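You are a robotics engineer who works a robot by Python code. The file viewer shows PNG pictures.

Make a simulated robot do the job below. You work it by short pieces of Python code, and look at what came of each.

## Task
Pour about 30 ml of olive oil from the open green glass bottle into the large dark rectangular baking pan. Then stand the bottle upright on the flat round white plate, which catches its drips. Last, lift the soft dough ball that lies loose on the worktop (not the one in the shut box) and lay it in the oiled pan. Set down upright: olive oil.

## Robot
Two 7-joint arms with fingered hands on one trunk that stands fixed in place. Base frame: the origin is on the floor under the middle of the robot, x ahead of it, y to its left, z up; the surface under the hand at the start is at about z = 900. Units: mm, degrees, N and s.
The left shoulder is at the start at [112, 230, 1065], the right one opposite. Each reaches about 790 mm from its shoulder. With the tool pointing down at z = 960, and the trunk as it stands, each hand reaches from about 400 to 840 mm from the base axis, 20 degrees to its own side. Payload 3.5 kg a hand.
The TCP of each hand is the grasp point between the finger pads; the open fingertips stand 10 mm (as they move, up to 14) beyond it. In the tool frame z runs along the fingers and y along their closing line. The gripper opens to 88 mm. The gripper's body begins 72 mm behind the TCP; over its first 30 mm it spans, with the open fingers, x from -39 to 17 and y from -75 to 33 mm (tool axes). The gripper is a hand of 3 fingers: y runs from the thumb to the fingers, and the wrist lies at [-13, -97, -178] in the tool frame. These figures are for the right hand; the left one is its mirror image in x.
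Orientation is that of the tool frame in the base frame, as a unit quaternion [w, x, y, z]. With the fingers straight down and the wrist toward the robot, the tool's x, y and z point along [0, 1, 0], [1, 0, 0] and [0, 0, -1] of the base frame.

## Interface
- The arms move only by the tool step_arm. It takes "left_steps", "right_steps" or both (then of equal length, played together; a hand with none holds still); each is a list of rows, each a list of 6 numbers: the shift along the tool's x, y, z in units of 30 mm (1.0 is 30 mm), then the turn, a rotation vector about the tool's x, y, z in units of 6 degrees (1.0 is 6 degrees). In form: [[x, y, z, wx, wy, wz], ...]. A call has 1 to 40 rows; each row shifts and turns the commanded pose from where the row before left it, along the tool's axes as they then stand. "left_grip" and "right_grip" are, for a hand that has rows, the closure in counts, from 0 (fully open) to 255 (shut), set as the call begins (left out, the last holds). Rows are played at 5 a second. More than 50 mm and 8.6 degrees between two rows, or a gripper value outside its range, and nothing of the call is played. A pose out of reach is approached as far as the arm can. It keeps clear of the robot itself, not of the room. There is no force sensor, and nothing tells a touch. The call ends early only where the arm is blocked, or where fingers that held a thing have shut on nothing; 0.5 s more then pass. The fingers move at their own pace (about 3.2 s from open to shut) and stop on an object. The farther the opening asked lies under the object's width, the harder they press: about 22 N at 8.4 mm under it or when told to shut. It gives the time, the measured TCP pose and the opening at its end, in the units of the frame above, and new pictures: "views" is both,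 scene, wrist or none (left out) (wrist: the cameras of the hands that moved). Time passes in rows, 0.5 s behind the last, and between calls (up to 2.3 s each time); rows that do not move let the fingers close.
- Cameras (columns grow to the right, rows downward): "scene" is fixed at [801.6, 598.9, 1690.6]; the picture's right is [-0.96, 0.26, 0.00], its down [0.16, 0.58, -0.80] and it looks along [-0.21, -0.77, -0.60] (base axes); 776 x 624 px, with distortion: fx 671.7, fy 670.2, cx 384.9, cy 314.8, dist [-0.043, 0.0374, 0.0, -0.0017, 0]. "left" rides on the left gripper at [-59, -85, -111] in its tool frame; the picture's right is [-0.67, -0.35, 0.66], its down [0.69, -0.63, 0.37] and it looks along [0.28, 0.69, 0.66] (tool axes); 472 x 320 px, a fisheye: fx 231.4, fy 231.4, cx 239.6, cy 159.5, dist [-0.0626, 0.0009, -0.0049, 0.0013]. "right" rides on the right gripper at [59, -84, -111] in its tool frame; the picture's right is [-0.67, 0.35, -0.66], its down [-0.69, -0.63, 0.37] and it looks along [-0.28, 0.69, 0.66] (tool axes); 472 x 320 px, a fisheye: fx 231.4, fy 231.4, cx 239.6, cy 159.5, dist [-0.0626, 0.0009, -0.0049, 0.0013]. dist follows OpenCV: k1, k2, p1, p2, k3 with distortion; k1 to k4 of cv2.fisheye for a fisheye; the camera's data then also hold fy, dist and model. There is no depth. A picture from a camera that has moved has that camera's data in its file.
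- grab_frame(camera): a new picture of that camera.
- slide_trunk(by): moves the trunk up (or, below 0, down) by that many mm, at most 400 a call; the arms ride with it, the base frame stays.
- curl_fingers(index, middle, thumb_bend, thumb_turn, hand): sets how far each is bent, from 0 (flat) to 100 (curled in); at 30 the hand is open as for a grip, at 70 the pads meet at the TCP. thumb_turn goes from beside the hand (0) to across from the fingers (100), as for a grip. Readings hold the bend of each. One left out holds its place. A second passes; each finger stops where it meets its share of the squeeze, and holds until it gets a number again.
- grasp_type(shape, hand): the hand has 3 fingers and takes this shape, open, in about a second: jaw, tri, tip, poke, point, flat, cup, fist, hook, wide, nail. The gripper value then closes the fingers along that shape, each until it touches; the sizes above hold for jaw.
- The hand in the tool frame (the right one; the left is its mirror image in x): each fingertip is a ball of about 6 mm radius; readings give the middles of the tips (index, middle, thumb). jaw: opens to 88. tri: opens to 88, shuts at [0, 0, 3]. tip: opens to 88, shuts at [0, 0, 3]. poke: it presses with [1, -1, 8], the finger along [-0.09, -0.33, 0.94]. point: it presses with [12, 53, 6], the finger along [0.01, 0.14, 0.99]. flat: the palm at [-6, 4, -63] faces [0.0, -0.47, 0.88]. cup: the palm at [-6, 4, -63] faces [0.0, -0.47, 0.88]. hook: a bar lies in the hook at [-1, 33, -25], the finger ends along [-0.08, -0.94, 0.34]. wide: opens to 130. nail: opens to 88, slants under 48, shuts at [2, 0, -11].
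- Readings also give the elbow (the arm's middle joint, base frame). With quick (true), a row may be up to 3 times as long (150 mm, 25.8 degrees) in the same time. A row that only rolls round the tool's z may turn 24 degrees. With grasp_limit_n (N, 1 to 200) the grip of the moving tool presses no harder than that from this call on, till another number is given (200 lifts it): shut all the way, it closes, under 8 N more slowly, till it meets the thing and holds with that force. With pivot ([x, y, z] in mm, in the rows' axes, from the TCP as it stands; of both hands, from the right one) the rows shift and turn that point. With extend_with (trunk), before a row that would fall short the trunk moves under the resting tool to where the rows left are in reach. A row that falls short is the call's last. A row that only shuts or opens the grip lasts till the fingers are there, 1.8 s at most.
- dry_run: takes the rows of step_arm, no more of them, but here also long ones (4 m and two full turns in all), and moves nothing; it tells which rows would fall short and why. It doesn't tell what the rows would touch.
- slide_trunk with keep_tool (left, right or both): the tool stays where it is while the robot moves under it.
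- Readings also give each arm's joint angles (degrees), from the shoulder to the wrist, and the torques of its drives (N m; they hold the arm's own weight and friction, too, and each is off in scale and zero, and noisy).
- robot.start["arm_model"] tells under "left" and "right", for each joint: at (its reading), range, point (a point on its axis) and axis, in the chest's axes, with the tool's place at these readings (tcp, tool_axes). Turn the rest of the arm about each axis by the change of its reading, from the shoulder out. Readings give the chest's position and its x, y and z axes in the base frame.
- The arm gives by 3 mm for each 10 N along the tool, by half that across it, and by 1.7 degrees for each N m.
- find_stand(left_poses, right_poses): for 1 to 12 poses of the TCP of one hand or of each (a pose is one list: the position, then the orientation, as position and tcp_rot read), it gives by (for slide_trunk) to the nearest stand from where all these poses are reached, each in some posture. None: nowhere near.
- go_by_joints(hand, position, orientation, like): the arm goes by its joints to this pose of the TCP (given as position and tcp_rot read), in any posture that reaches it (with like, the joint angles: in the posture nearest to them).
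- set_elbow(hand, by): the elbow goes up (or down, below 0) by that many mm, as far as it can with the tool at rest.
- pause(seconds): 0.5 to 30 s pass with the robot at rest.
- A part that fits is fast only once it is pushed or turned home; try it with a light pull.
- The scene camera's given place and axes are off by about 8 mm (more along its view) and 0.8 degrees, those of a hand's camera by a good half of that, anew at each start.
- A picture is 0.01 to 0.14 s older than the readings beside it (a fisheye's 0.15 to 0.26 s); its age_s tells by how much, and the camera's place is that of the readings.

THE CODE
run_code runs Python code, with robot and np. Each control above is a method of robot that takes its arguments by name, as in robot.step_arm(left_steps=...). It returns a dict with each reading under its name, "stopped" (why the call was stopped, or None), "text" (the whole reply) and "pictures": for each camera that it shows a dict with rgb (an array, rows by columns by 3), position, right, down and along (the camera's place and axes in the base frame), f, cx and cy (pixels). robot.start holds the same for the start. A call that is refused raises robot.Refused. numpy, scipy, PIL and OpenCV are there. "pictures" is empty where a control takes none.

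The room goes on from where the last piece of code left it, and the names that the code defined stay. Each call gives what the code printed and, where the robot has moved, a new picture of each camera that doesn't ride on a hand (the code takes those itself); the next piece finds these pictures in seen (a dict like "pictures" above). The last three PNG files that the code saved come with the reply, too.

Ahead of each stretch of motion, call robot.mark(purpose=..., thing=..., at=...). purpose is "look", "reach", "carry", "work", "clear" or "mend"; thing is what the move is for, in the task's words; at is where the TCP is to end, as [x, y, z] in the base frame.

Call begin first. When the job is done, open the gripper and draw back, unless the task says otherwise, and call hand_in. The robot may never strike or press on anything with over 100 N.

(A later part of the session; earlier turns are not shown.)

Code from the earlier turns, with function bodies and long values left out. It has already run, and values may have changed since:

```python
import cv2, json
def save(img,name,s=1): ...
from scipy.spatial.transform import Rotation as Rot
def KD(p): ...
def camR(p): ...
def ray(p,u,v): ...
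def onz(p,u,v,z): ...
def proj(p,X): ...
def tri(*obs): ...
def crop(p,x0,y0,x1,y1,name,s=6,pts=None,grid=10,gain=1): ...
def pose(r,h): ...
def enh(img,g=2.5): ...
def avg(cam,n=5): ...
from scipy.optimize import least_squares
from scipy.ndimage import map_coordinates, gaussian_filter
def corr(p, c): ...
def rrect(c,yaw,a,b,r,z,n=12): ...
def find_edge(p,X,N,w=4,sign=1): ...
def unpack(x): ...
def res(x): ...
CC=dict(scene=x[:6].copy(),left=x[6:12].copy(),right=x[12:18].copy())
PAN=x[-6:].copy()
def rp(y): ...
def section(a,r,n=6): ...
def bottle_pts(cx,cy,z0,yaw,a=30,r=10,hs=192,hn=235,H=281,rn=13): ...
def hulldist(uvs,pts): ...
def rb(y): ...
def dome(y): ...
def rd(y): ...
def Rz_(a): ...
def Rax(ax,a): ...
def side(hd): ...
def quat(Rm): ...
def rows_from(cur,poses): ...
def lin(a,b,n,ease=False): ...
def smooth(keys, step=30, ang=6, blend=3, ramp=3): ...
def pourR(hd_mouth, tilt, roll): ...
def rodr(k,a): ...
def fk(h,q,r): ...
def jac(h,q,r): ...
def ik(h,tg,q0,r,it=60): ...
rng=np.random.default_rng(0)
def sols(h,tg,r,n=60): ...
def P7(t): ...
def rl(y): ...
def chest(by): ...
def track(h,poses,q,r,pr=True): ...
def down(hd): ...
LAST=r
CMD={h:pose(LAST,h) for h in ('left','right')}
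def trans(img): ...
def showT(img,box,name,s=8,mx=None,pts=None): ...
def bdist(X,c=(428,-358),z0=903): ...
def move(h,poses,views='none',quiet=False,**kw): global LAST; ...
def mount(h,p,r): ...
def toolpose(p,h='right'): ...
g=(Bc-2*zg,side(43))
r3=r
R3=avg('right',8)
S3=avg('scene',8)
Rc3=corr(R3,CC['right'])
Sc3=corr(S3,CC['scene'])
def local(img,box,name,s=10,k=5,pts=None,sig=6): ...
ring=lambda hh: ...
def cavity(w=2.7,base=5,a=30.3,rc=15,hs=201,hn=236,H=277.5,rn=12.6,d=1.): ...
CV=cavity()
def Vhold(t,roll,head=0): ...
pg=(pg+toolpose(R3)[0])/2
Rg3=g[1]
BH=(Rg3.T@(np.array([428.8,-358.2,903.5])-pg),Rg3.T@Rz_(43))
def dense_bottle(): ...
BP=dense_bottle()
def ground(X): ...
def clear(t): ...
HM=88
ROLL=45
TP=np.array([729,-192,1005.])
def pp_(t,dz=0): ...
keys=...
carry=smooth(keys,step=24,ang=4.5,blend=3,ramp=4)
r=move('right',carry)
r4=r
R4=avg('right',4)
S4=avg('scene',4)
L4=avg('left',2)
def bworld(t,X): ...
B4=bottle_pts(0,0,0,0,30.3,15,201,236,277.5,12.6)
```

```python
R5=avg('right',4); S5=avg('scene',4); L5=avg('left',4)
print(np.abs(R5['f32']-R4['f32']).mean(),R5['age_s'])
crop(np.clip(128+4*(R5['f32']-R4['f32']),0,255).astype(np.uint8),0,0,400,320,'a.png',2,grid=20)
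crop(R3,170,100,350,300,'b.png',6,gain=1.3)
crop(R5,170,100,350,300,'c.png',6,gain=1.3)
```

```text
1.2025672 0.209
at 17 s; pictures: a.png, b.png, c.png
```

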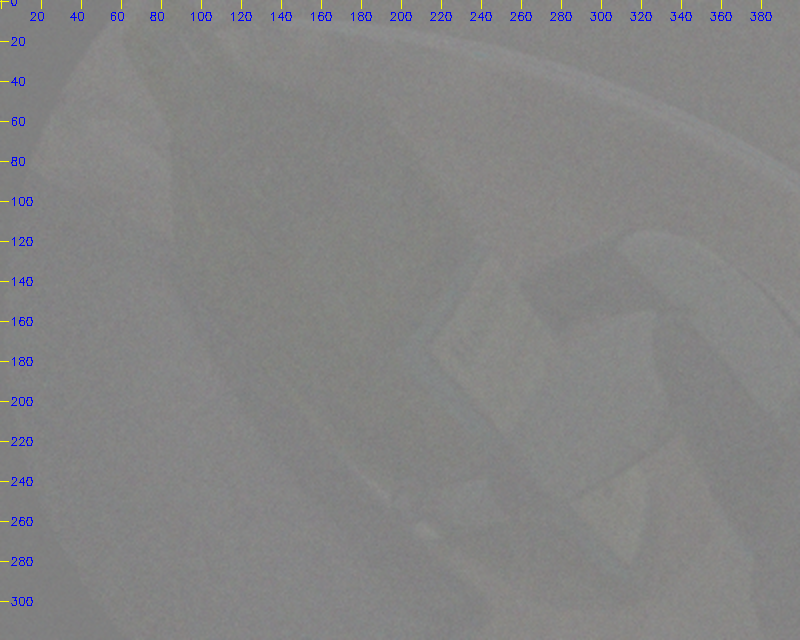

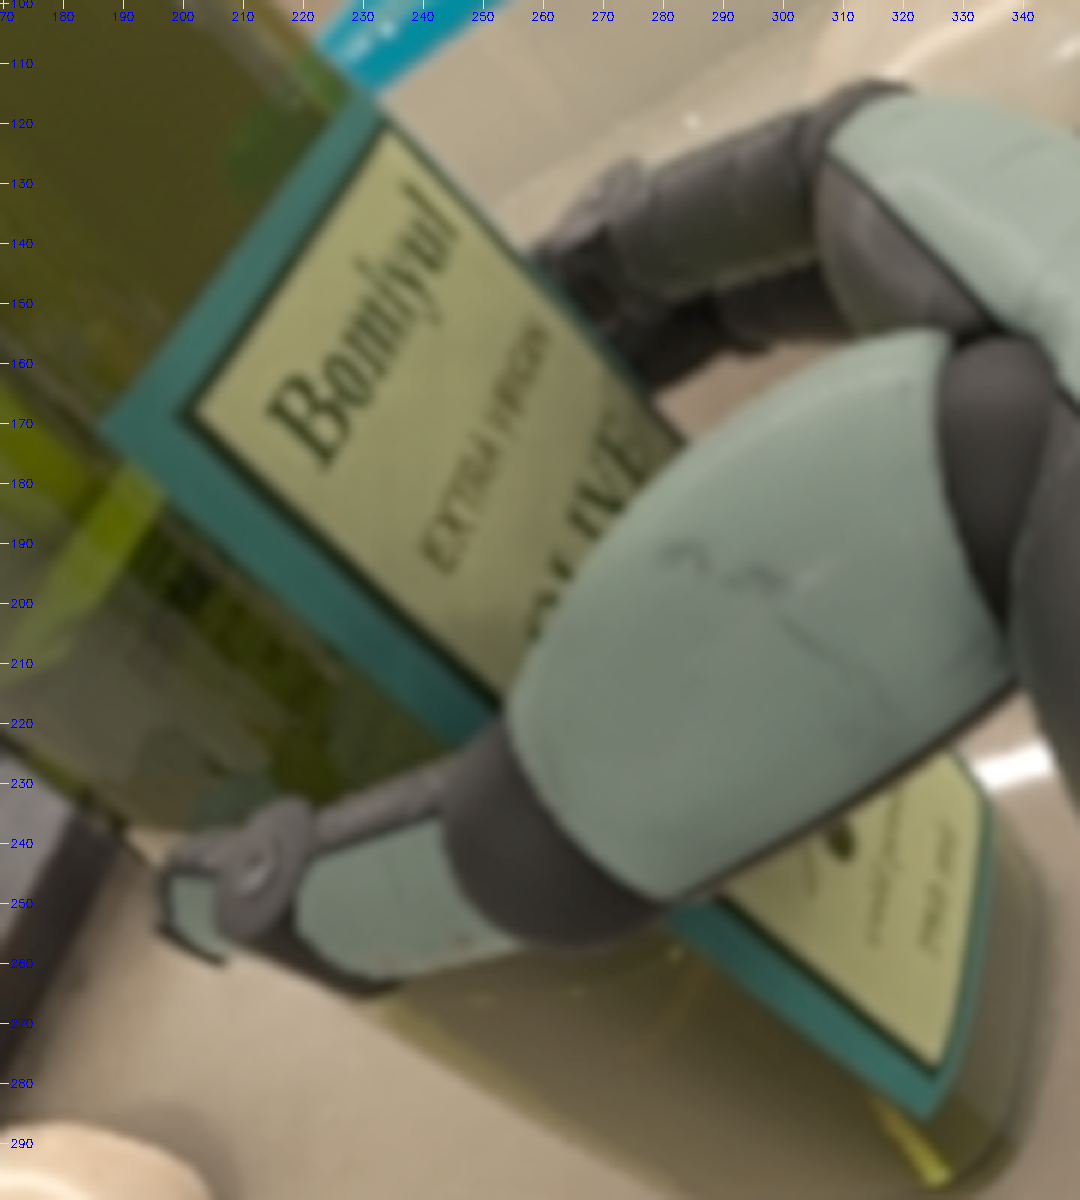

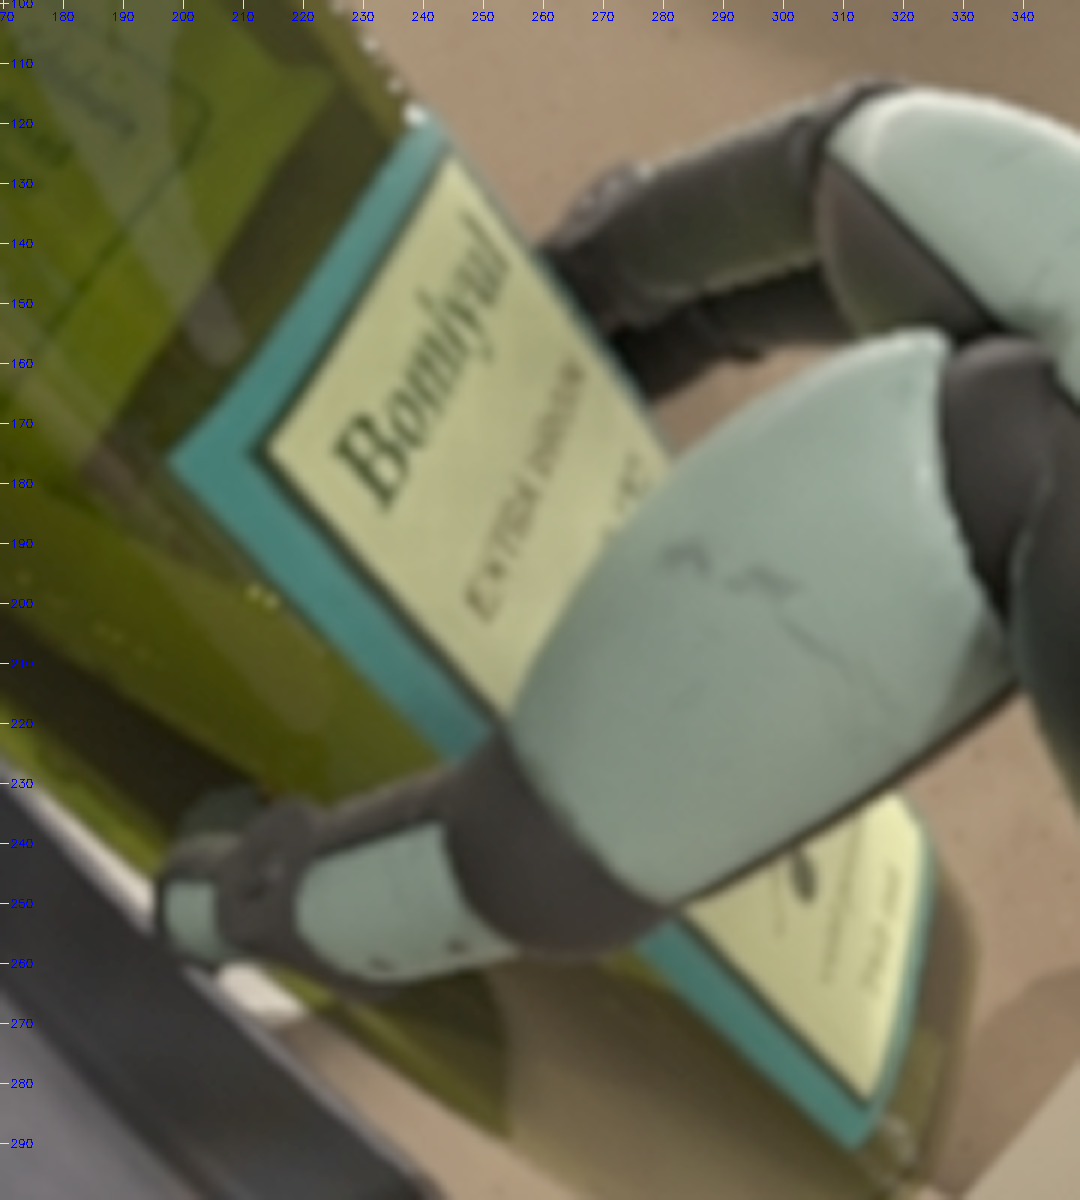

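```python
# hand camera in the tool frame (fixed), consistent with the picture at the grasp
CT=dict(Rc3); CT['position']=Rg3.T@(Rc3['position']-pg); CT['right'],CT['down'],CT['along']=camR(Rc3)@Rg3
GEO=dict(a=30.3,rc=15,hs=201,hn=236,H=277.5,rn=12.6)
def sdf(X,w=0):
    G=GEO; aa=np.interp(X[...,2],[G['hs'],G['hn']],[G['a'],G['rn']])-w; rr=np.interp(X[...,2],[G['hs'],G['hn']],[G['rc'],G['rn']])-w
    return np.hypot(np.maximum(abs(X[...,0])-(aa-rr),0),np.maximum(abs(X[...,1])-(aa-rr),0))-rr
def cast(cam,bp,uvs,w=0,far=False):
    out=[]; ts=np.arange(40,330,.1)
    for u,v in uvs:
        o,d=ray(cam,u,v); o=bp[1].T@(o-bp[0]); d=bp[1].T@d; X=o+ts[:,None]*d; ins=np.where((sdf(X,w)<0)&(X[:,2]>0)&(X[:,2]<GEO['H']))[0]
        out.append(X[ins[-1 if far else 0]] if len(ins) else [np.nan]*3)
    return np.array(out)
mask=np.zeros((320,472),np.uint8)
cv2.fillPoly(mask,[np.array([(192,170),(229,119),(234,120),(278,170),(260,190),(250,212),(243,218)]),np.array([(288,252),(324,230),(331,236),(324,282)])],1)
vv,uu=np.where(mask>0); sel=(uu+vv)%2==0; uu,vv=uu[sel],vv[sel]
LX=cast(CT,BH,zip(uu,vv)); ok=np.isfinite(LX[:,0]); LX=LX[ok]; uu=uu[ok]; vv=vv[ok]; print(len(LX),ok.mean())
def feat_img(img,s): f=np.log(np.asarray(img,np.float32)[...,0]+15); return gaussian_filter(f,s)-gaussian_filter(f,s*2.2)
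TM={s:feat_img(R3['f32'],s)[vv,uu] for s in (3,1.5,.8)}
def bpose(d): Rm=Rot.from_rotvec(np.radians(d[3:])).as_matrix(); return Rm@BH[0]+d[:3],Rm@BH[1]
def tracklabel(img,d0,scales=(3,1.5,.8)):
    d=np.array(d0,float)
    for s in scales:
        F=feat_img(img,s)
        def rr(d):
            p,Rm=bpose(d); u=proj(CT,p+LX@Rm.T); return (map_coordinates(F,[u[:,1],u[:,0]],order=1)-TM[s])/.03
        so=least_squares(rr,d,loss='cauchy',diff_step=None,x_scale=1,max_nfev=25,jac=lambda d:np.array([(rr(d+e)-rr(d-e))/.2 for e in np.eye(6)*.1]).T); d=so.x
    return d,so.cost/len(LX)
import time; t0=time.time(); d5,c=tracklabel(R5['f32'],[0,-1,0,0,8,0]); np.set_printoptions(precision=2); print(d5,c,time.time()-t0)
def bw(t,d): p,Rm=bpose(d); return t[0]+t[1]@p,t[1]@Rm
def info(t,d):
    p,Rm=bw(t,d); X=p+BP@Rm.T; n=Rm[2]
    print('tilt %.2f heading %.1f roll %.1f'%(np.degrees(np.arccos(n[2])),np.degrees(np.arctan2(Rm[1,2],Rm[0,2])),np.degrees(np.arctan2(-n[0],-n[1]))),'mouth',p+Rm@[0,0,277.5],'clear',(X[:,2]-ground(X)).min().round(1))
info(CMD['right'],d5)
p,Rm=bpose(d5); crop(R5,0,0,400,320,'a.png',4,pts=proj(CT,p+B4@Rm.T),gain=1.5,grid=20)
p,Rm=bw(pose(r4,'right'),d5); crop(S5,240,290,370,430,'b.png',8,pts=proj(Sc3,p+B4@Rm.T),gain=1.5)
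```

```text
2726 0.9725294327506243
[-1.   -1.39  0.11 -0.25  7.67  0.35] 0.13556205017312103 0.12535595893859863
tilt 74.39 heading 93.4 roll 43.6 mouth [ 719.17  -30.7  1061.86] clear 18.0
at 17 s; pictures: a.png, b.png
```

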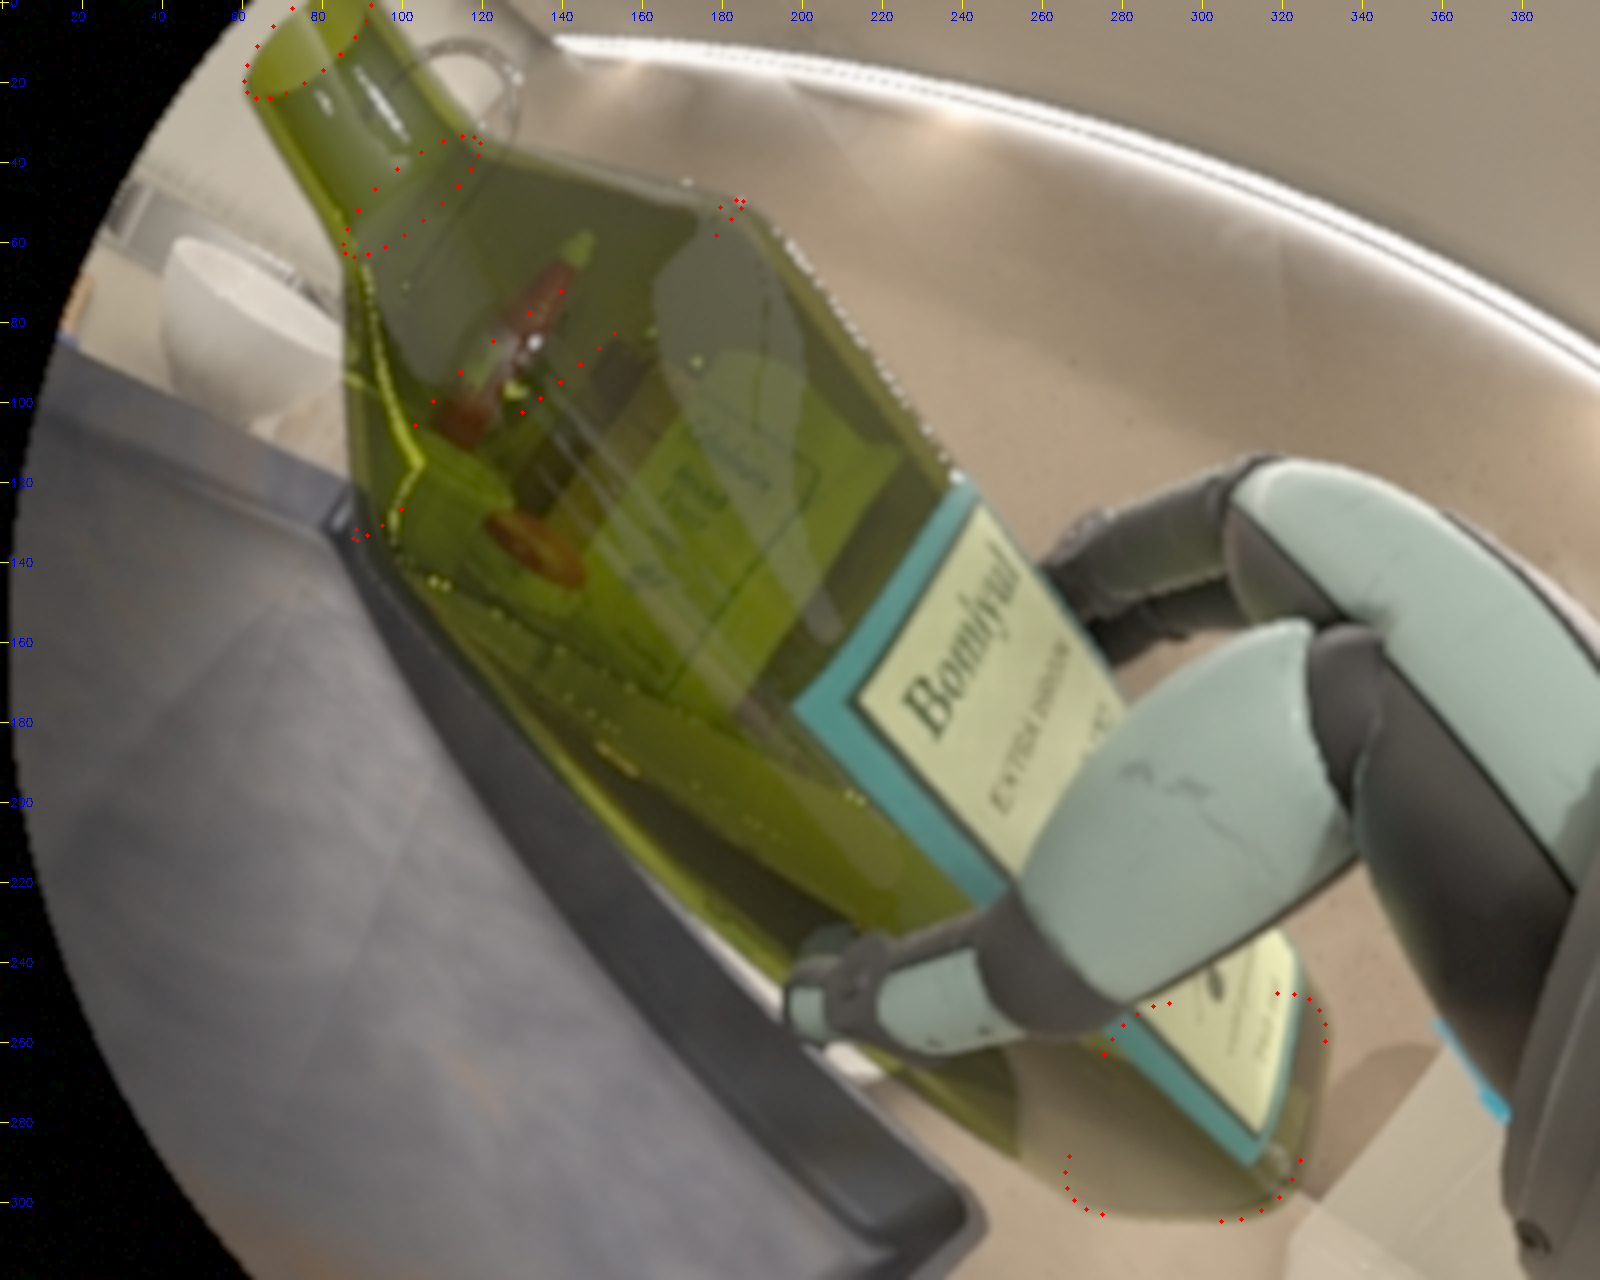

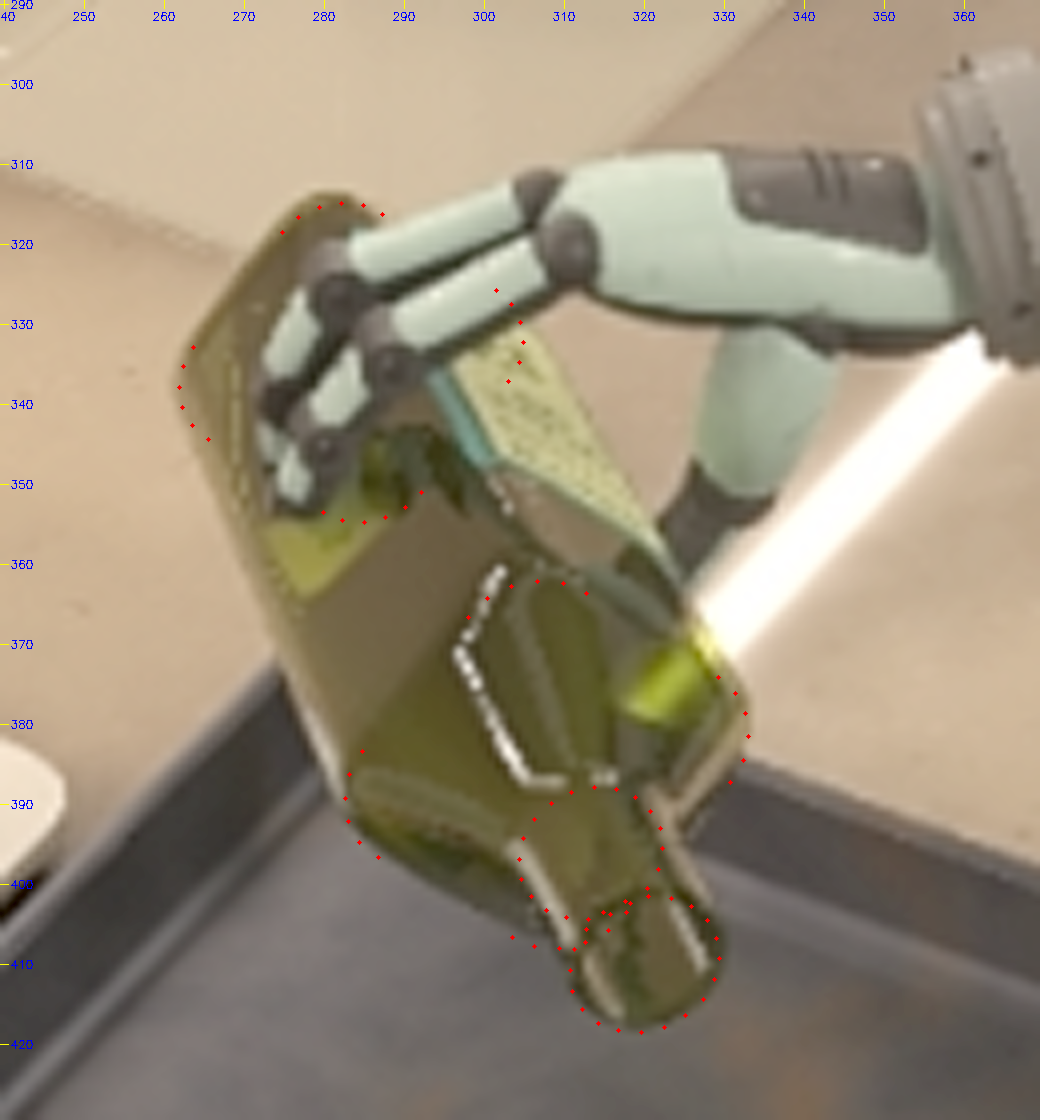

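```python
CVs=CV[::3]
def level(n,V): return np.partition(CVs@n,int(V*1000/3))[int(V*1000/3)]
def volume(n,c): return (CV@n<c).sum()/1000
def wall_lines(w=2.7,m=72):
    hs=np.r_[5,np.arange(10,278,1.)]; out=[]
    an=np.linspace(0,2*np.pi,m,endpoint=False); rs=np.arange(5,40,.02)
    for a in an:
        X=np.stack(np.broadcast_arrays(rs[None,:]*np.cos(a),rs[None,:]*np.sin(a),hs[:,None]),-1); i=(sdf(X,w)<0).sum(1)-1
        out.append(X[np.arange(len(hs)),i])
    return np.array(out)
WL=wall_lines()
def meniscus(n,c,step=3):
    f=WL@n-c; out=[]
    for j in range(0,WL.shape[1],step):
        a=f[:,j]; b=np.roll(a,-1)
        for i in np.where(a*b<0)[0]:
            s=a[i]/(a[i]-b[i]); out.append(WL[i,j]*(1-s)+WL[(i+1)%len(a),j]*s)
    return np.array(out)
n5=bw(CMD['right'],d5)[1][2]; M=meniscus(n5,level(n5,205),8); p,Rm=bpose(d5)
local(R5['f32'],(80,110,300,300),'a.png',7,k=6,pts=proj(CT,p+M@Rm.T))
crop(enh(R5['f32'],2.2),80,110,300,300,'b.png',7)
```

```text
at 17 s; pictures: a.png, b.png
```

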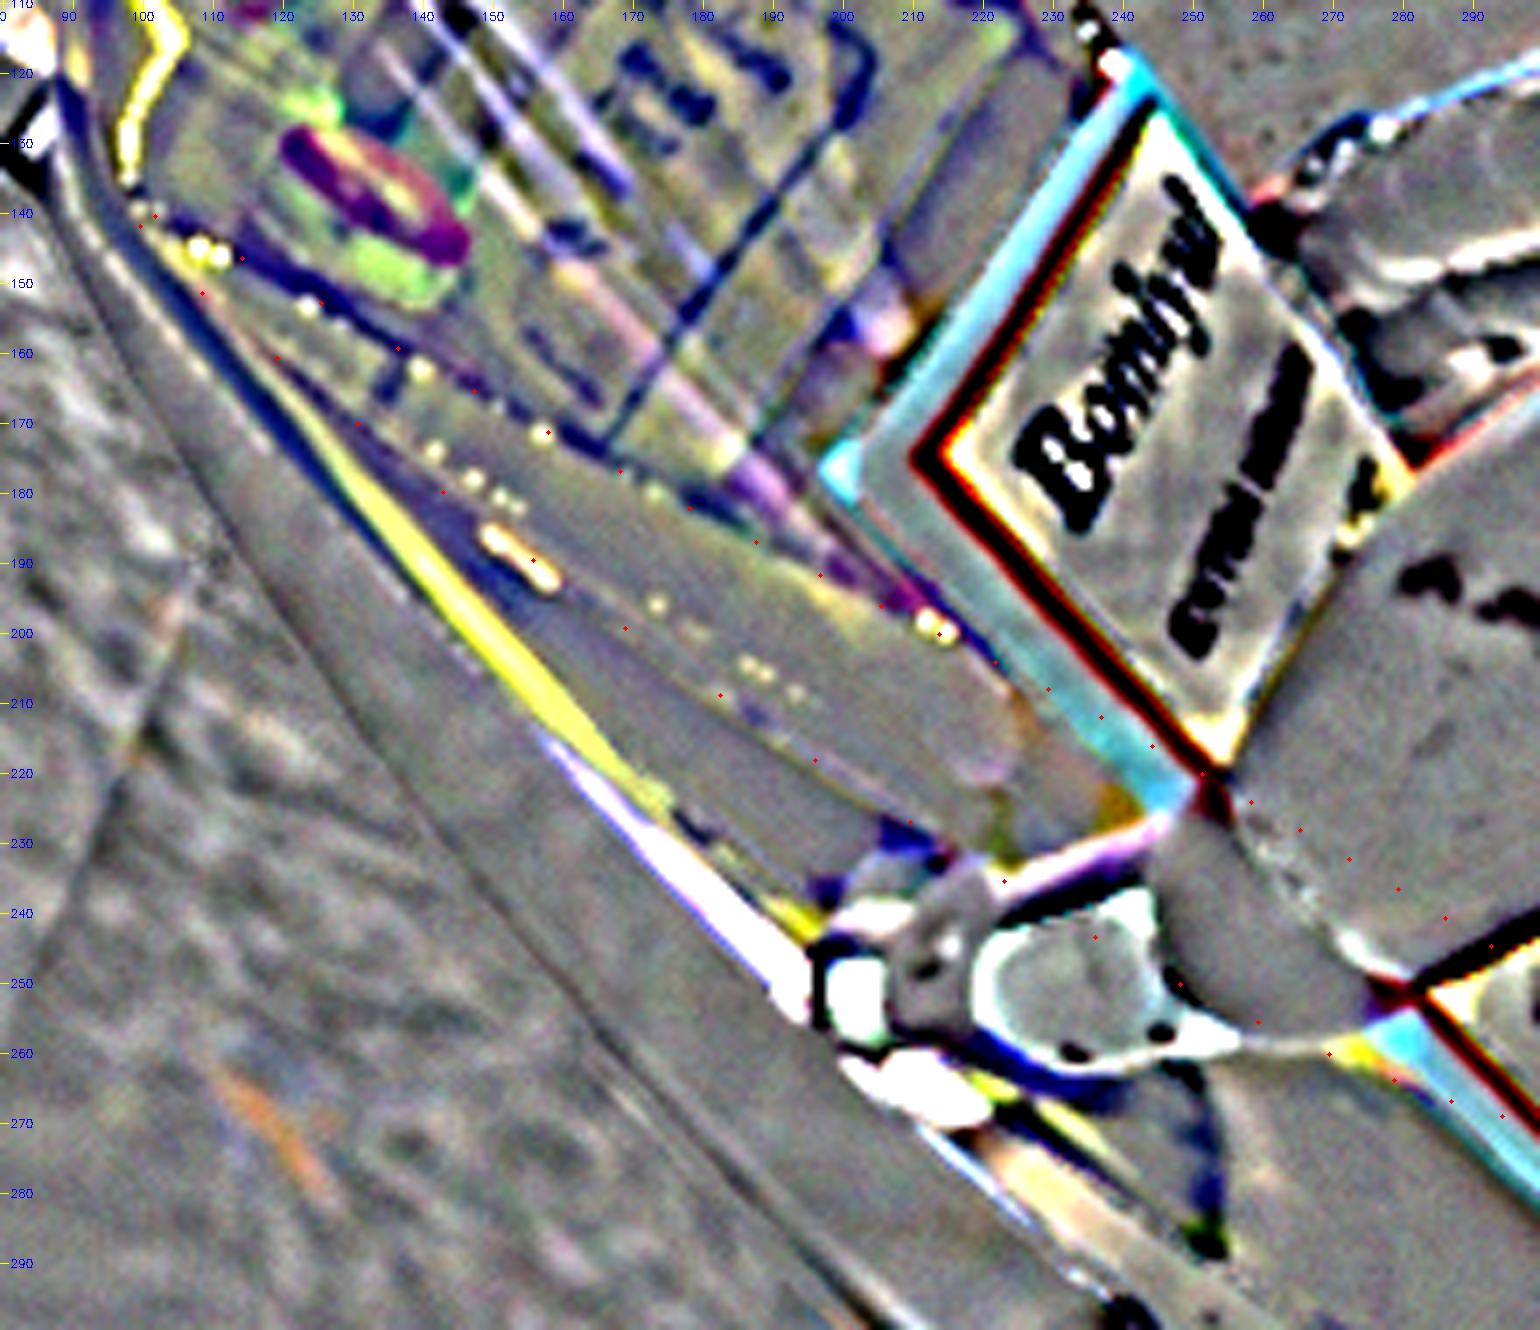

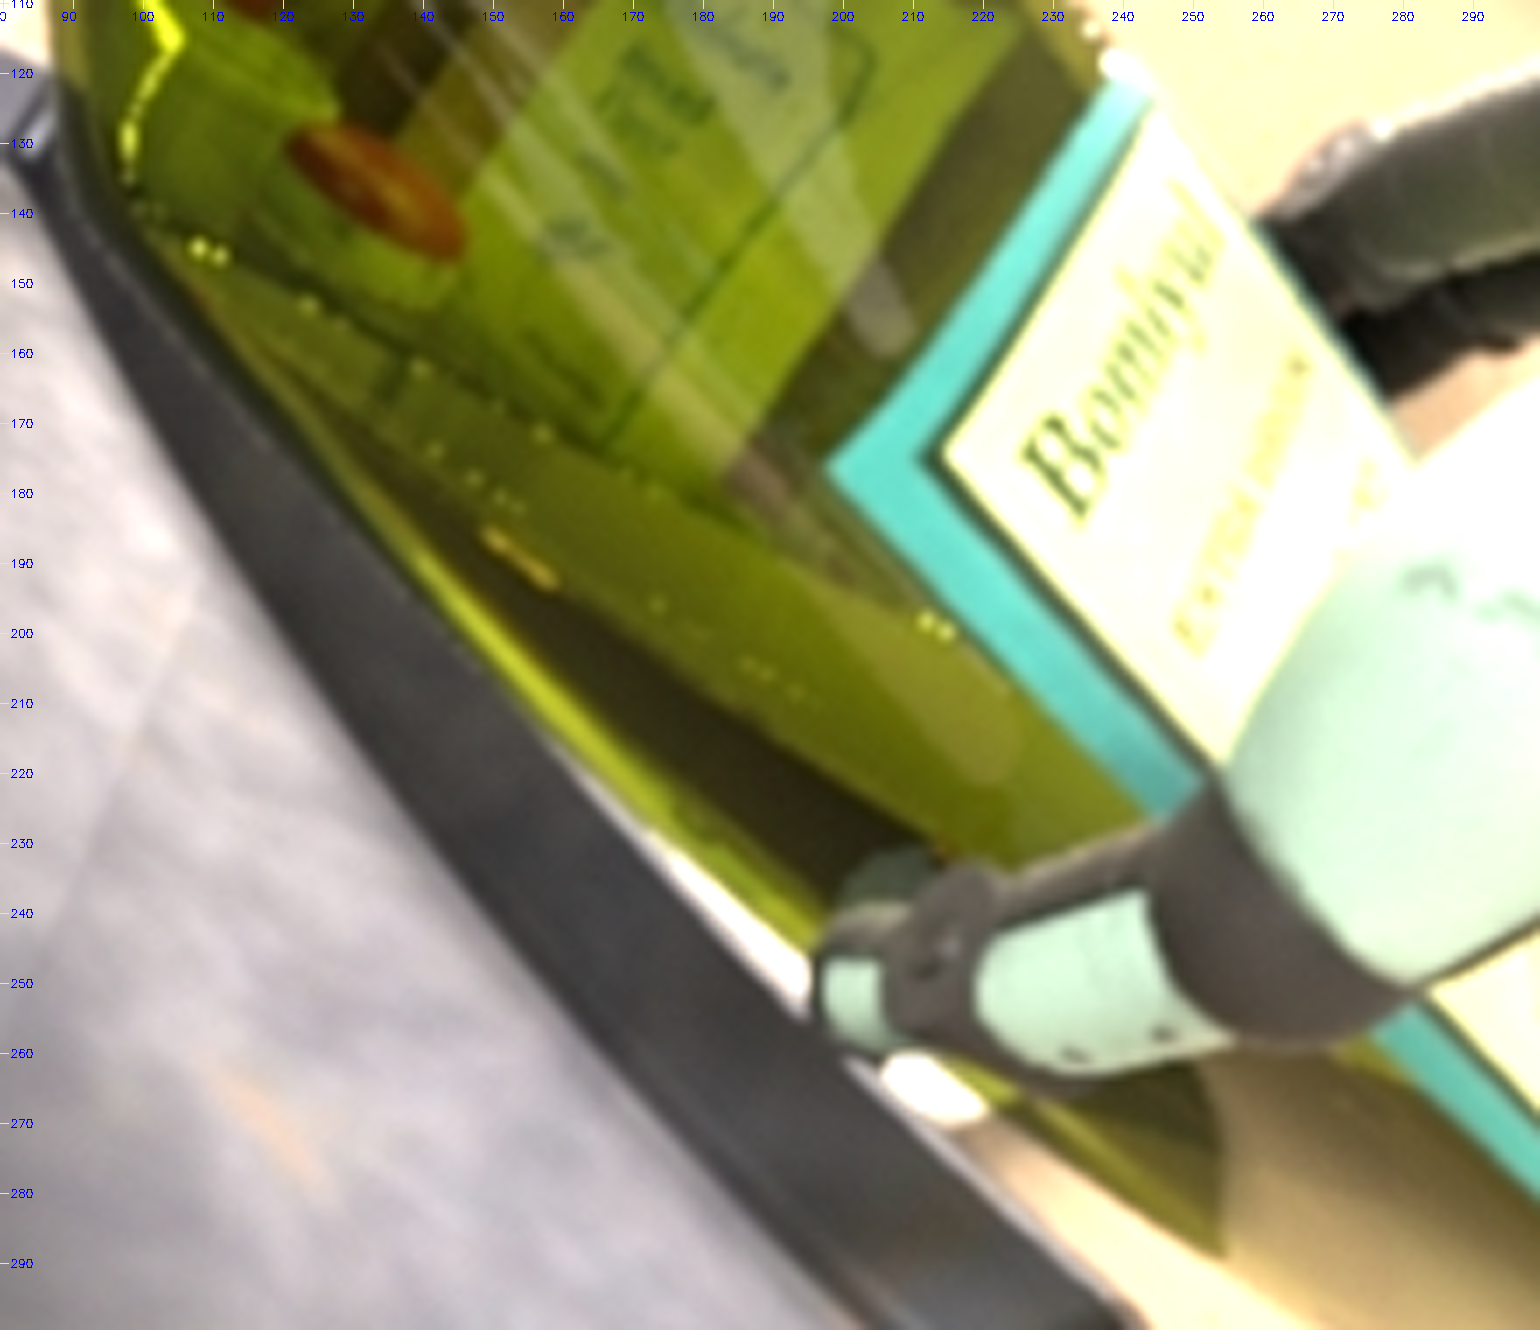

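```python
# near inner wall: thumb-side face (+Y of the bottle) with its two corners
def nearcurve(w=2.7):
    a=GEO['a']-w; r=GEO['rc']-w; k=a-r; o=[]
    for t in np.radians(np.arange(45,90,.5)): o.append((k+r*np.cos(t),k+r*np.sin(t)))
    for xx in np.arange(k,-k,-.11): o.append((xx,a))
    for t in np.radians(np.arange(90,125,.5)): o.append((-k+r*np.cos(t),k+r*np.sin(t)))
    return np.array(o)
NC=nearcurve(); print(n5)
from scipy.ndimage import gaussian_filter1d
def gauge(img,t,d,Vg,rng_=3.,hs=np.arange(124,198,2.),ret=False):
    n=bw(t,d)[1][2]; c0=level(n,Vg); p,Rm=bpose(d); f=np.asarray(img,np.float32); f=np.log(f[...,0]+f[...,1]+20)
    ss=np.arange(-rng_-2,rng_+2.01,.1); G=[]; H=[]; XX=[]
    for h in hs:
        X=np.c_[NC,np.full(len(NC),h)]; lv=X@n-c0
        Xs=np.c_[np.interp(ss,lv,X[:,0]),np.interp(ss,lv,X[:,1]),np.full(len(ss),h)]; u=proj(CT,p+Xs@Rm.T)
        G.append(gaussian_filter1d(map_coordinates(f,[u[:,1],u[:,0]],order=1),3,order=1)*10); H.append(h); XX.append(u)
    G=np.array(G); H=np.array(H); best=None
    for sl_ in np.arange(-.02,.0201,.002):
        sc=np.median([np.interp(ss+sl_*(h-150),ss,g_,0,0) for g_,h in zip(G,H)],axis=0); sc=gaussian_filter1d(sc,1.5); sc[abs(ss)>rng_]=-1; i=sc.argmax()
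        if best is None or sc[i]>best[0]: best=(sc[i],sl_,ss[i])
    q,sl_,o=best; e=[]
    for g_,h in zip(G,H):
        w=np.clip(g_,0,None)**3*(abs(ss-o-sl_*(h-150))<.8); e.append((w@ss)/max(w.sum(),1e-12))
    e=np.array(e); V=volume(n,c0+np.median(e[H<165]))
    out=dict(V=round(V,1),Vall=round(volume(n,c0+np.median(e)),1),slope=round(float(np.degrees(sl_)),2),q=round(float(q),2),tilt=round(float(np.degrees(np.arccos(n[2]))),2),
             head=round(float(c0+np.median(e)-(277.5*n[2]-9.9*np.hypot(n[0],n[1]))),2))
    if ret: return out,np.array([[np.interp(ei,ss,u[:,0]),np.interp(ei,ss,u[:,1])] for ei,u in zip(e,XX)]),e
    return out
t0=time.time(); print(gauge(R5['f32'],CMD['right'],d5,205,hs=np.arange(124,175,2.),ret=True)[::2],time.time()-t0)
def tilted(t,d,target,pos=None):
    ax=bw(t,d)[1][:,2]; cur=np.degrees(np.arccos(ax[2])); return (t[0] if pos is None else np.array(pos,float),Rax(np.cross([0,0,1],ax),target-cur)@t[1])
t6=tilted(CMD['right'],d5,86,[738,-190,1010]); info(t6,d5)
print(robot.dry_run(right_steps=rows_from(CMD['right'],[t6,tilted(t6,d5,95)]))['text'])
robot.mark(purpose="work",thing="pour olive oil into the baking pan",at=[738,-190,1010])
r=move('right',lin(CMD['right'],t6,6,True)); r6=r
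R6=avg('right',4); S6=avg('scene',4); L6=avg('left',4)
d6,c=tracklabel(R6['f32'],d5); print(d6,c); info(CMD['right'],d6)
o,u,e=gauge(R6['f32'],CMD['right'],d6,205,ret=True); print(o,e)
crop(enh(R6['f32'],2),30,0,300,300,'a.png',5,pts=u)
```

```text
[-0.66 -0.7   0.27]
({'V': np.float64(197.6), 'Vall': np.float64(197.9), 'slope': -1.15, 'q': 0.16, 'tilt': 74.39, 'head': -46.37}, array([-0.58, -0.6 , -0.64, -0.62, -0.75, -0.47, -0.89, -0.83, -0.85, -0.75, -0.8 , -0.79, -0.74, -1.69, -1.51, -1.49, -1.54, -0.7 , -1.  , -1.31, -1.5 ,
       -1.53,  0.  , -0.6 , -0.7 ,  0.  ])) 0.012757539749145508
tilt 86.00 heading 93.4 roll 43.6 mouth [ 727.86  -23.39 1019.45] clear 29.7
every row is in reach
right fingertips at the last pose, as now bent (base frame): [[762.0, -182.0, 1028.0], [762.0, -196.0, 1032.0], [714.0, -195.0, 980.0]]
t 18.9 stop None pos [ 737.6 -190.9 1010. ] err [-0.4 -0.9  0. ] [-0.08  0.11 -0.01] w 56.4
  q [44.4, 7.7, -3.2, 59.0, -23.4, -23.7, 45.7] tq [18.53, 3.03, 1.46, 8.23, -0.2, 1.07, 0.02] elbow [260.5, -246.1, 1050.8] chest [-11.9, -0.8, 1255.5]
[-0.84 -0.41  0.96 -0.71  2.97  0.32] 0.26776300748455156
tilt 89.29 heading 90.0 roll 43.2 mouth [ 739.03  -22.69 1009.92] clear 36.1
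{'V': np.float64(196.7), 'Vall': np.float64(186.3), 'slope': -1.15, 'q': 0.28, 'tilt': 89.29, 'head': -0.84} [-0.33 -0.21 -0.52 -0.33 -0.42 -0.4  -0.45 -0.42 -0.53 -0.57 -0.61 -0.9  -0.73 -0.78 -1.14 -1.09 -1.48 -1.39 -1.01 -1.45 -1.62 -1.69 -1.59 -1.56 -1.6  -1.5
 -1.65 -1.46 -1.19 -1.77 -2.2  -1.81 -2.24 -2.19 -2.29 -1.81 -1.91]
at 20 s; pictures: scene, a.png
```

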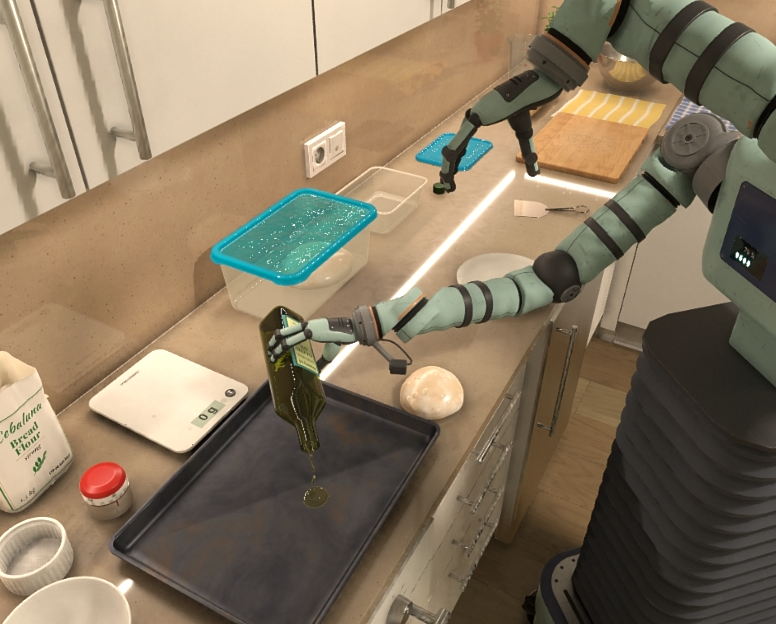

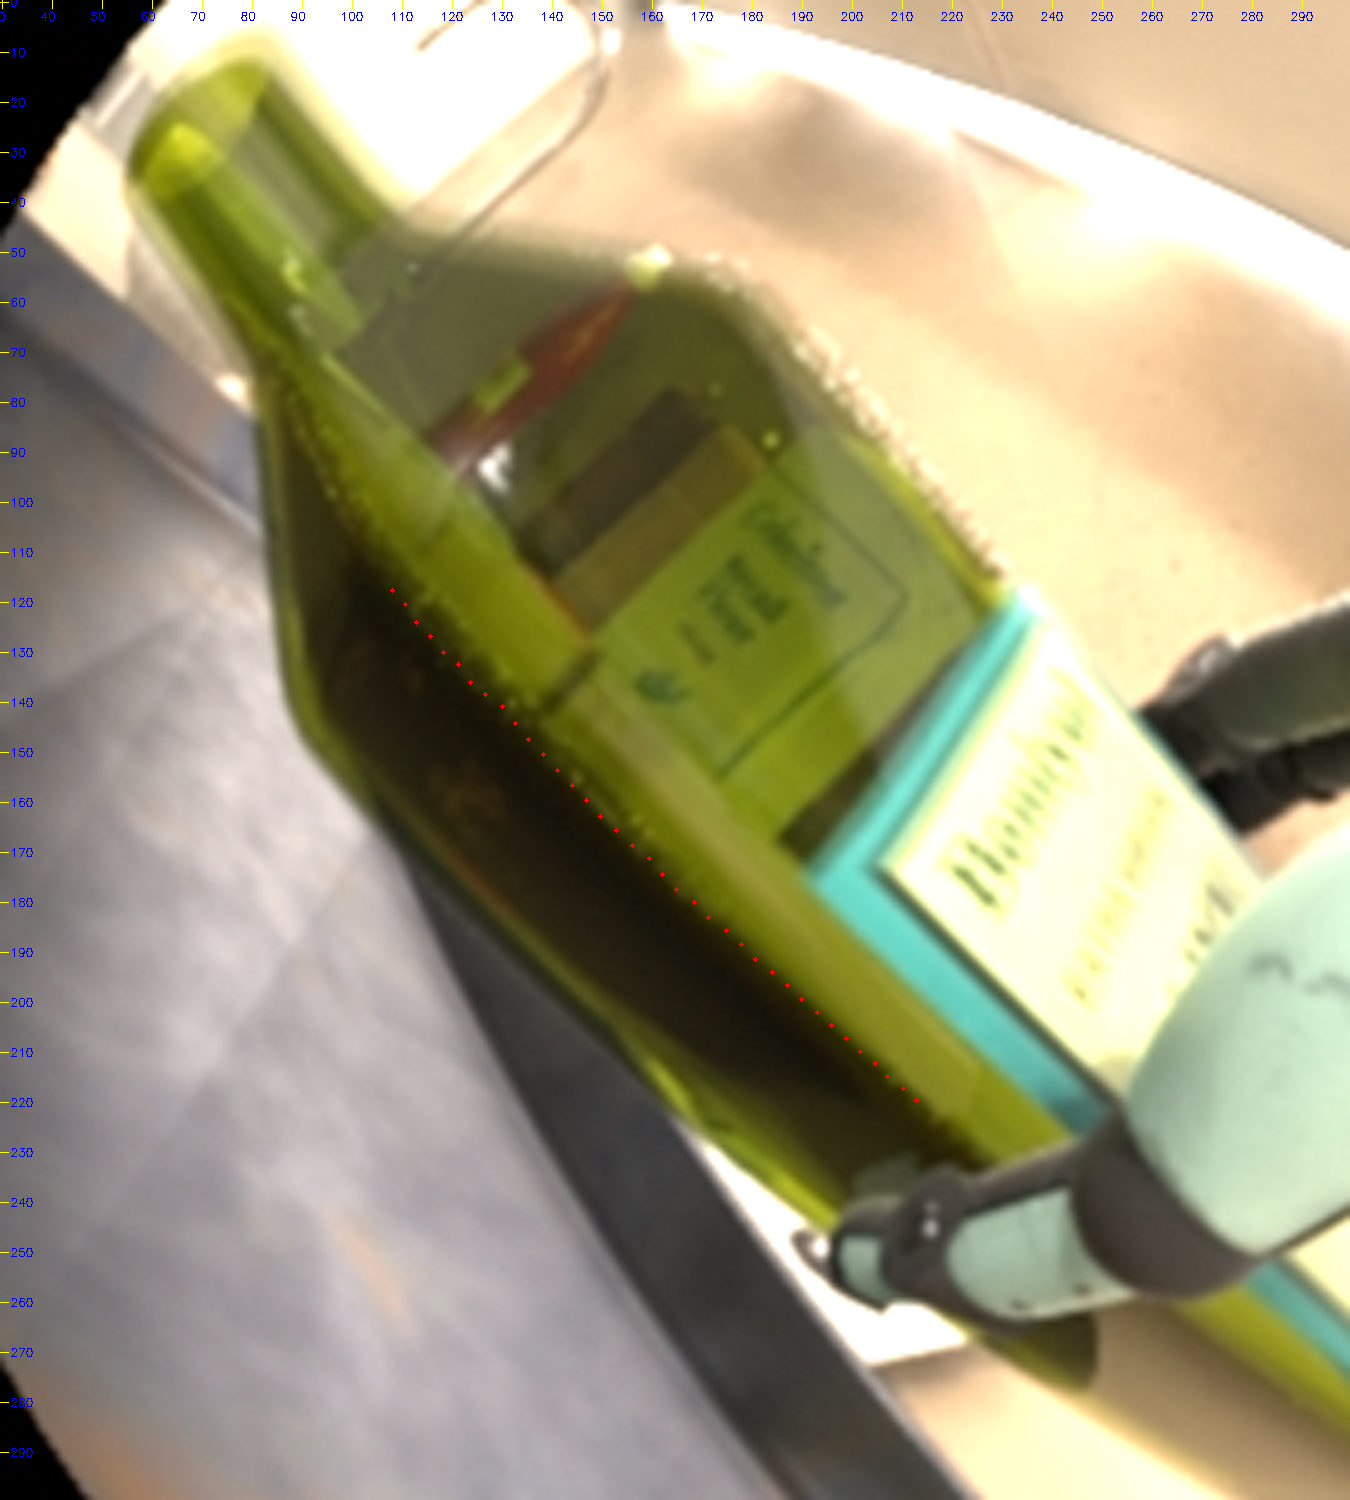

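```python
REC=[]; dcur=d6.copy(); Vcur=198.
def sample(scene=True):
    global dcur,Vcur
    f=robot.grab_frame(camera='right')['pictures']['right']
    s=robot.grab_frame(camera='scene')['pictures']['scene'] if scene else None
    d,c=tracklabel(f['rgb'],dcur,(1.5,.8) if REC else (3,1.5,.8)); dcur=d
    o=gauge(f['rgb'],CMD['right'],d,Vcur); Vcur=float(o['V'])
    REC.append(dict(f=f,s=s,d=d,o=o,cmd=CMD['right'],wall=time.time()))
    print(len(REC)-1,'ry %.2f c %.2f'%(d[4],c),{k:float(v) for k,v in o.items()}); return o
seen6=seen
o1=sample(); o2=sample()
if (o1['V']+o2['V'])/2<180 or o2['tilt']>91.5:
    move('right',lin(CMD['right'],tilted(CMD['right'],dcur,o2['tilt']-4),2))
crop(enh(REC[-1]['f']['rgb'].astype(float),2),30,0,300,300,'a.png',4)
crop(REC[-1]['s'],240,400,400,560,'b.png',7,gain=1.6)
```

```text
0 ry 1.88 c 0.11 {'V': 206.8, 'Vall': 206.6, 'slope': -0.34, 'q': 0.39, 'tilt': 89.83, 'head': 2.18}
1 ry 1.87 c 0.11 {'V': 206.7, 'Vall': 206.3, 'slope': -0.34, 'q': 0.38, 'tilt': 89.83, 'head': 2.17}
at 23 s; pictures: a.png, b.png
```

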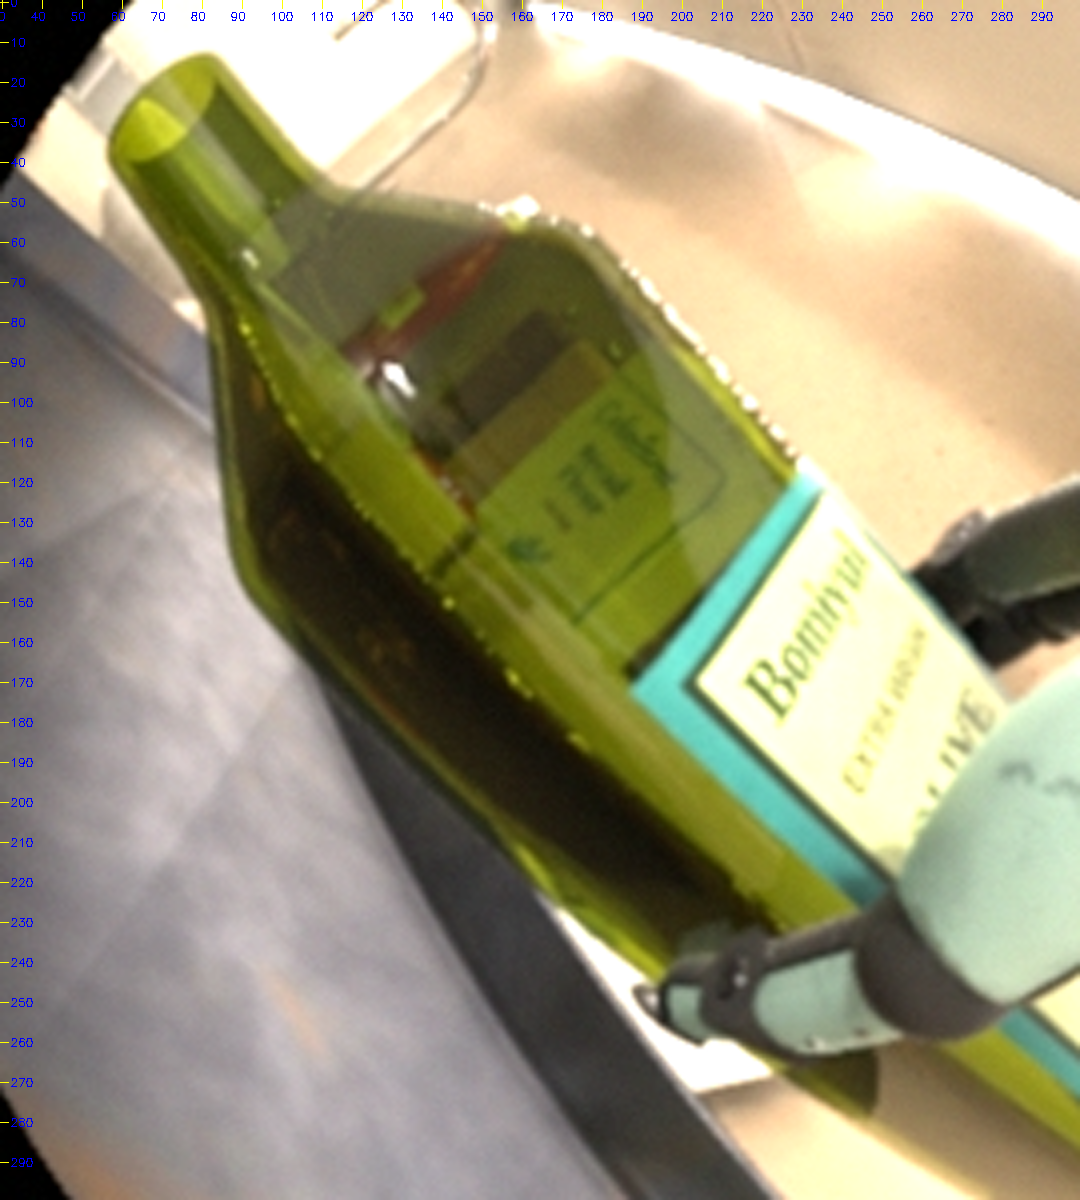

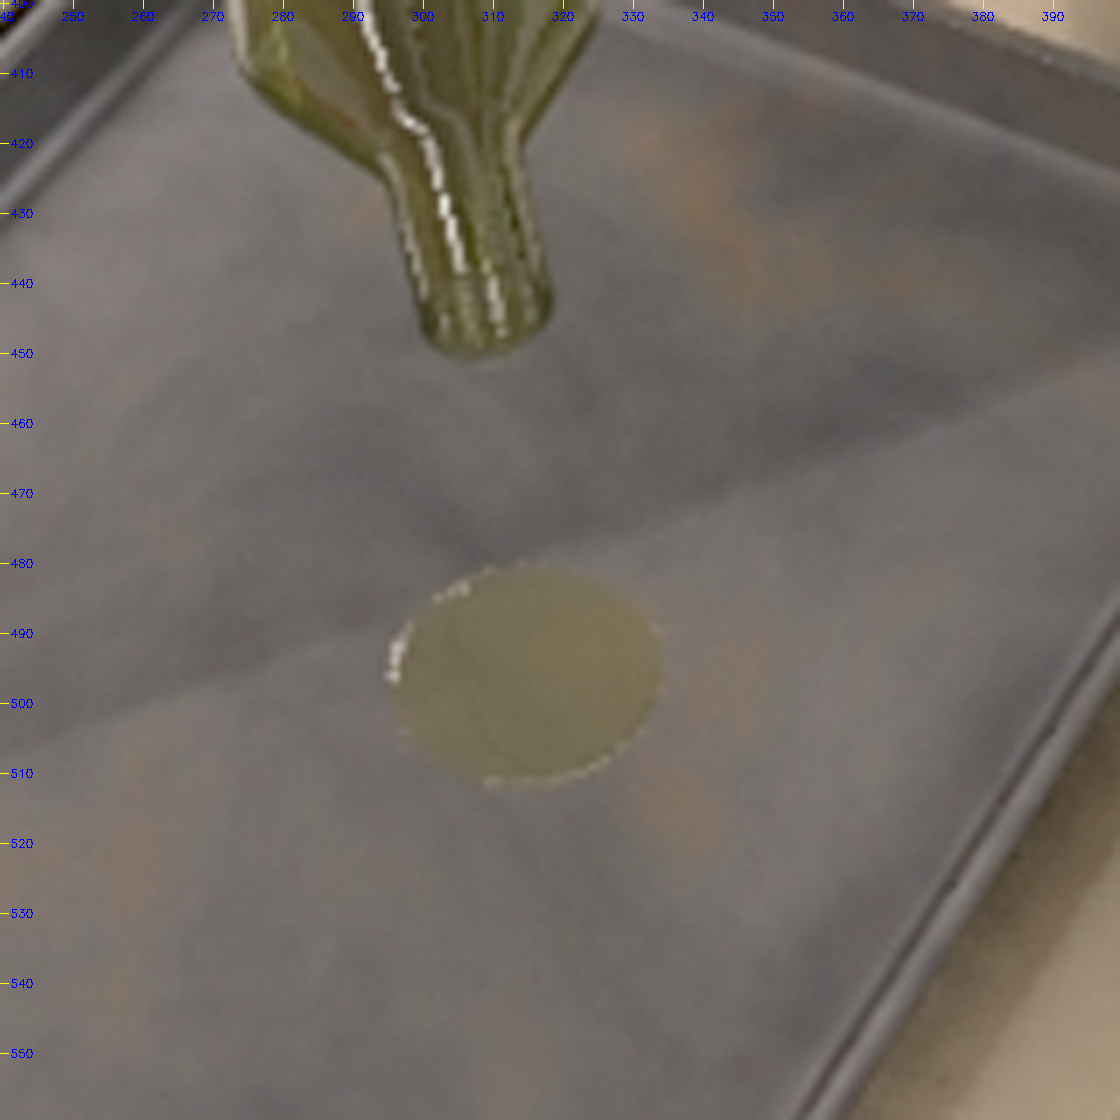

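```python
gx,gy=np.meshgrid(np.arange(600,880,1.),np.arange(-150,130,1.)); GU=proj(Sc3,np.c_[gx.ravel(),gy.ravel(),np.full(gx.size,906.)]).reshape(*gx.shape,2).astype(np.float32)
def puddle(img,show=None):
    T=cv2.remap(np.asarray(img,np.float32),GU[...,0],GU[...,1],cv2.INTER_LINEAR)
    yl=gaussian_filter((T[...,1]-T[...,2])/(T[...,1]+5),1)
    c=np.array([136.,138.]); 
    for it in range(2):
        pts=[]
        for a in np.radians(np.arange(-35,216,5)):
            rs=np.arange(12,130,.25); v=map_coordinates(yl,[c[1]+rs*np.sin(a),c[0]+rs*np.cos(a)],order=1)
            i=np.argmax(np.cumsum(np.sign(v-.2))); pts.append(c+rs[i]*np.array([np.cos(a),np.sin(a)]))
        pts=np.array(pts); so=least_squares(lambda y:np.linalg.norm(pts-y[:2],axis=1)-y[2],[*c,30],loss='soft_l1'); c=so.x[:2]
    if show: crop(enh(T,2),0,0,280,280,show,4,pts=pts,grid=20)
    return (c+[600,-150]).round(1),round(float(so.x[2]),1),round(float(np.pi*so.x[2]**2))
print(puddle(REC[-1]['s']['rgb'],'a.png'),puddle(seen6['scene']['rgb']))
o=sample(); print(puddle(REC[-1]['s']['rgb']))
```

```text
(array([738.8, -17.9]), 27.3, 2338) (array([738.8, -15.6]), 18.0, 1014)
2 ry 1.47 c 0.10 {'V': 195.2, 'Vall': 195.1, 'slope': 0.11, 'q': 0.54, 'tilt': 90.34, 'head': 2.77}
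(array([738.9, -18.4]), 28.1, 2477)
at 25 s; pictures: a.png
```

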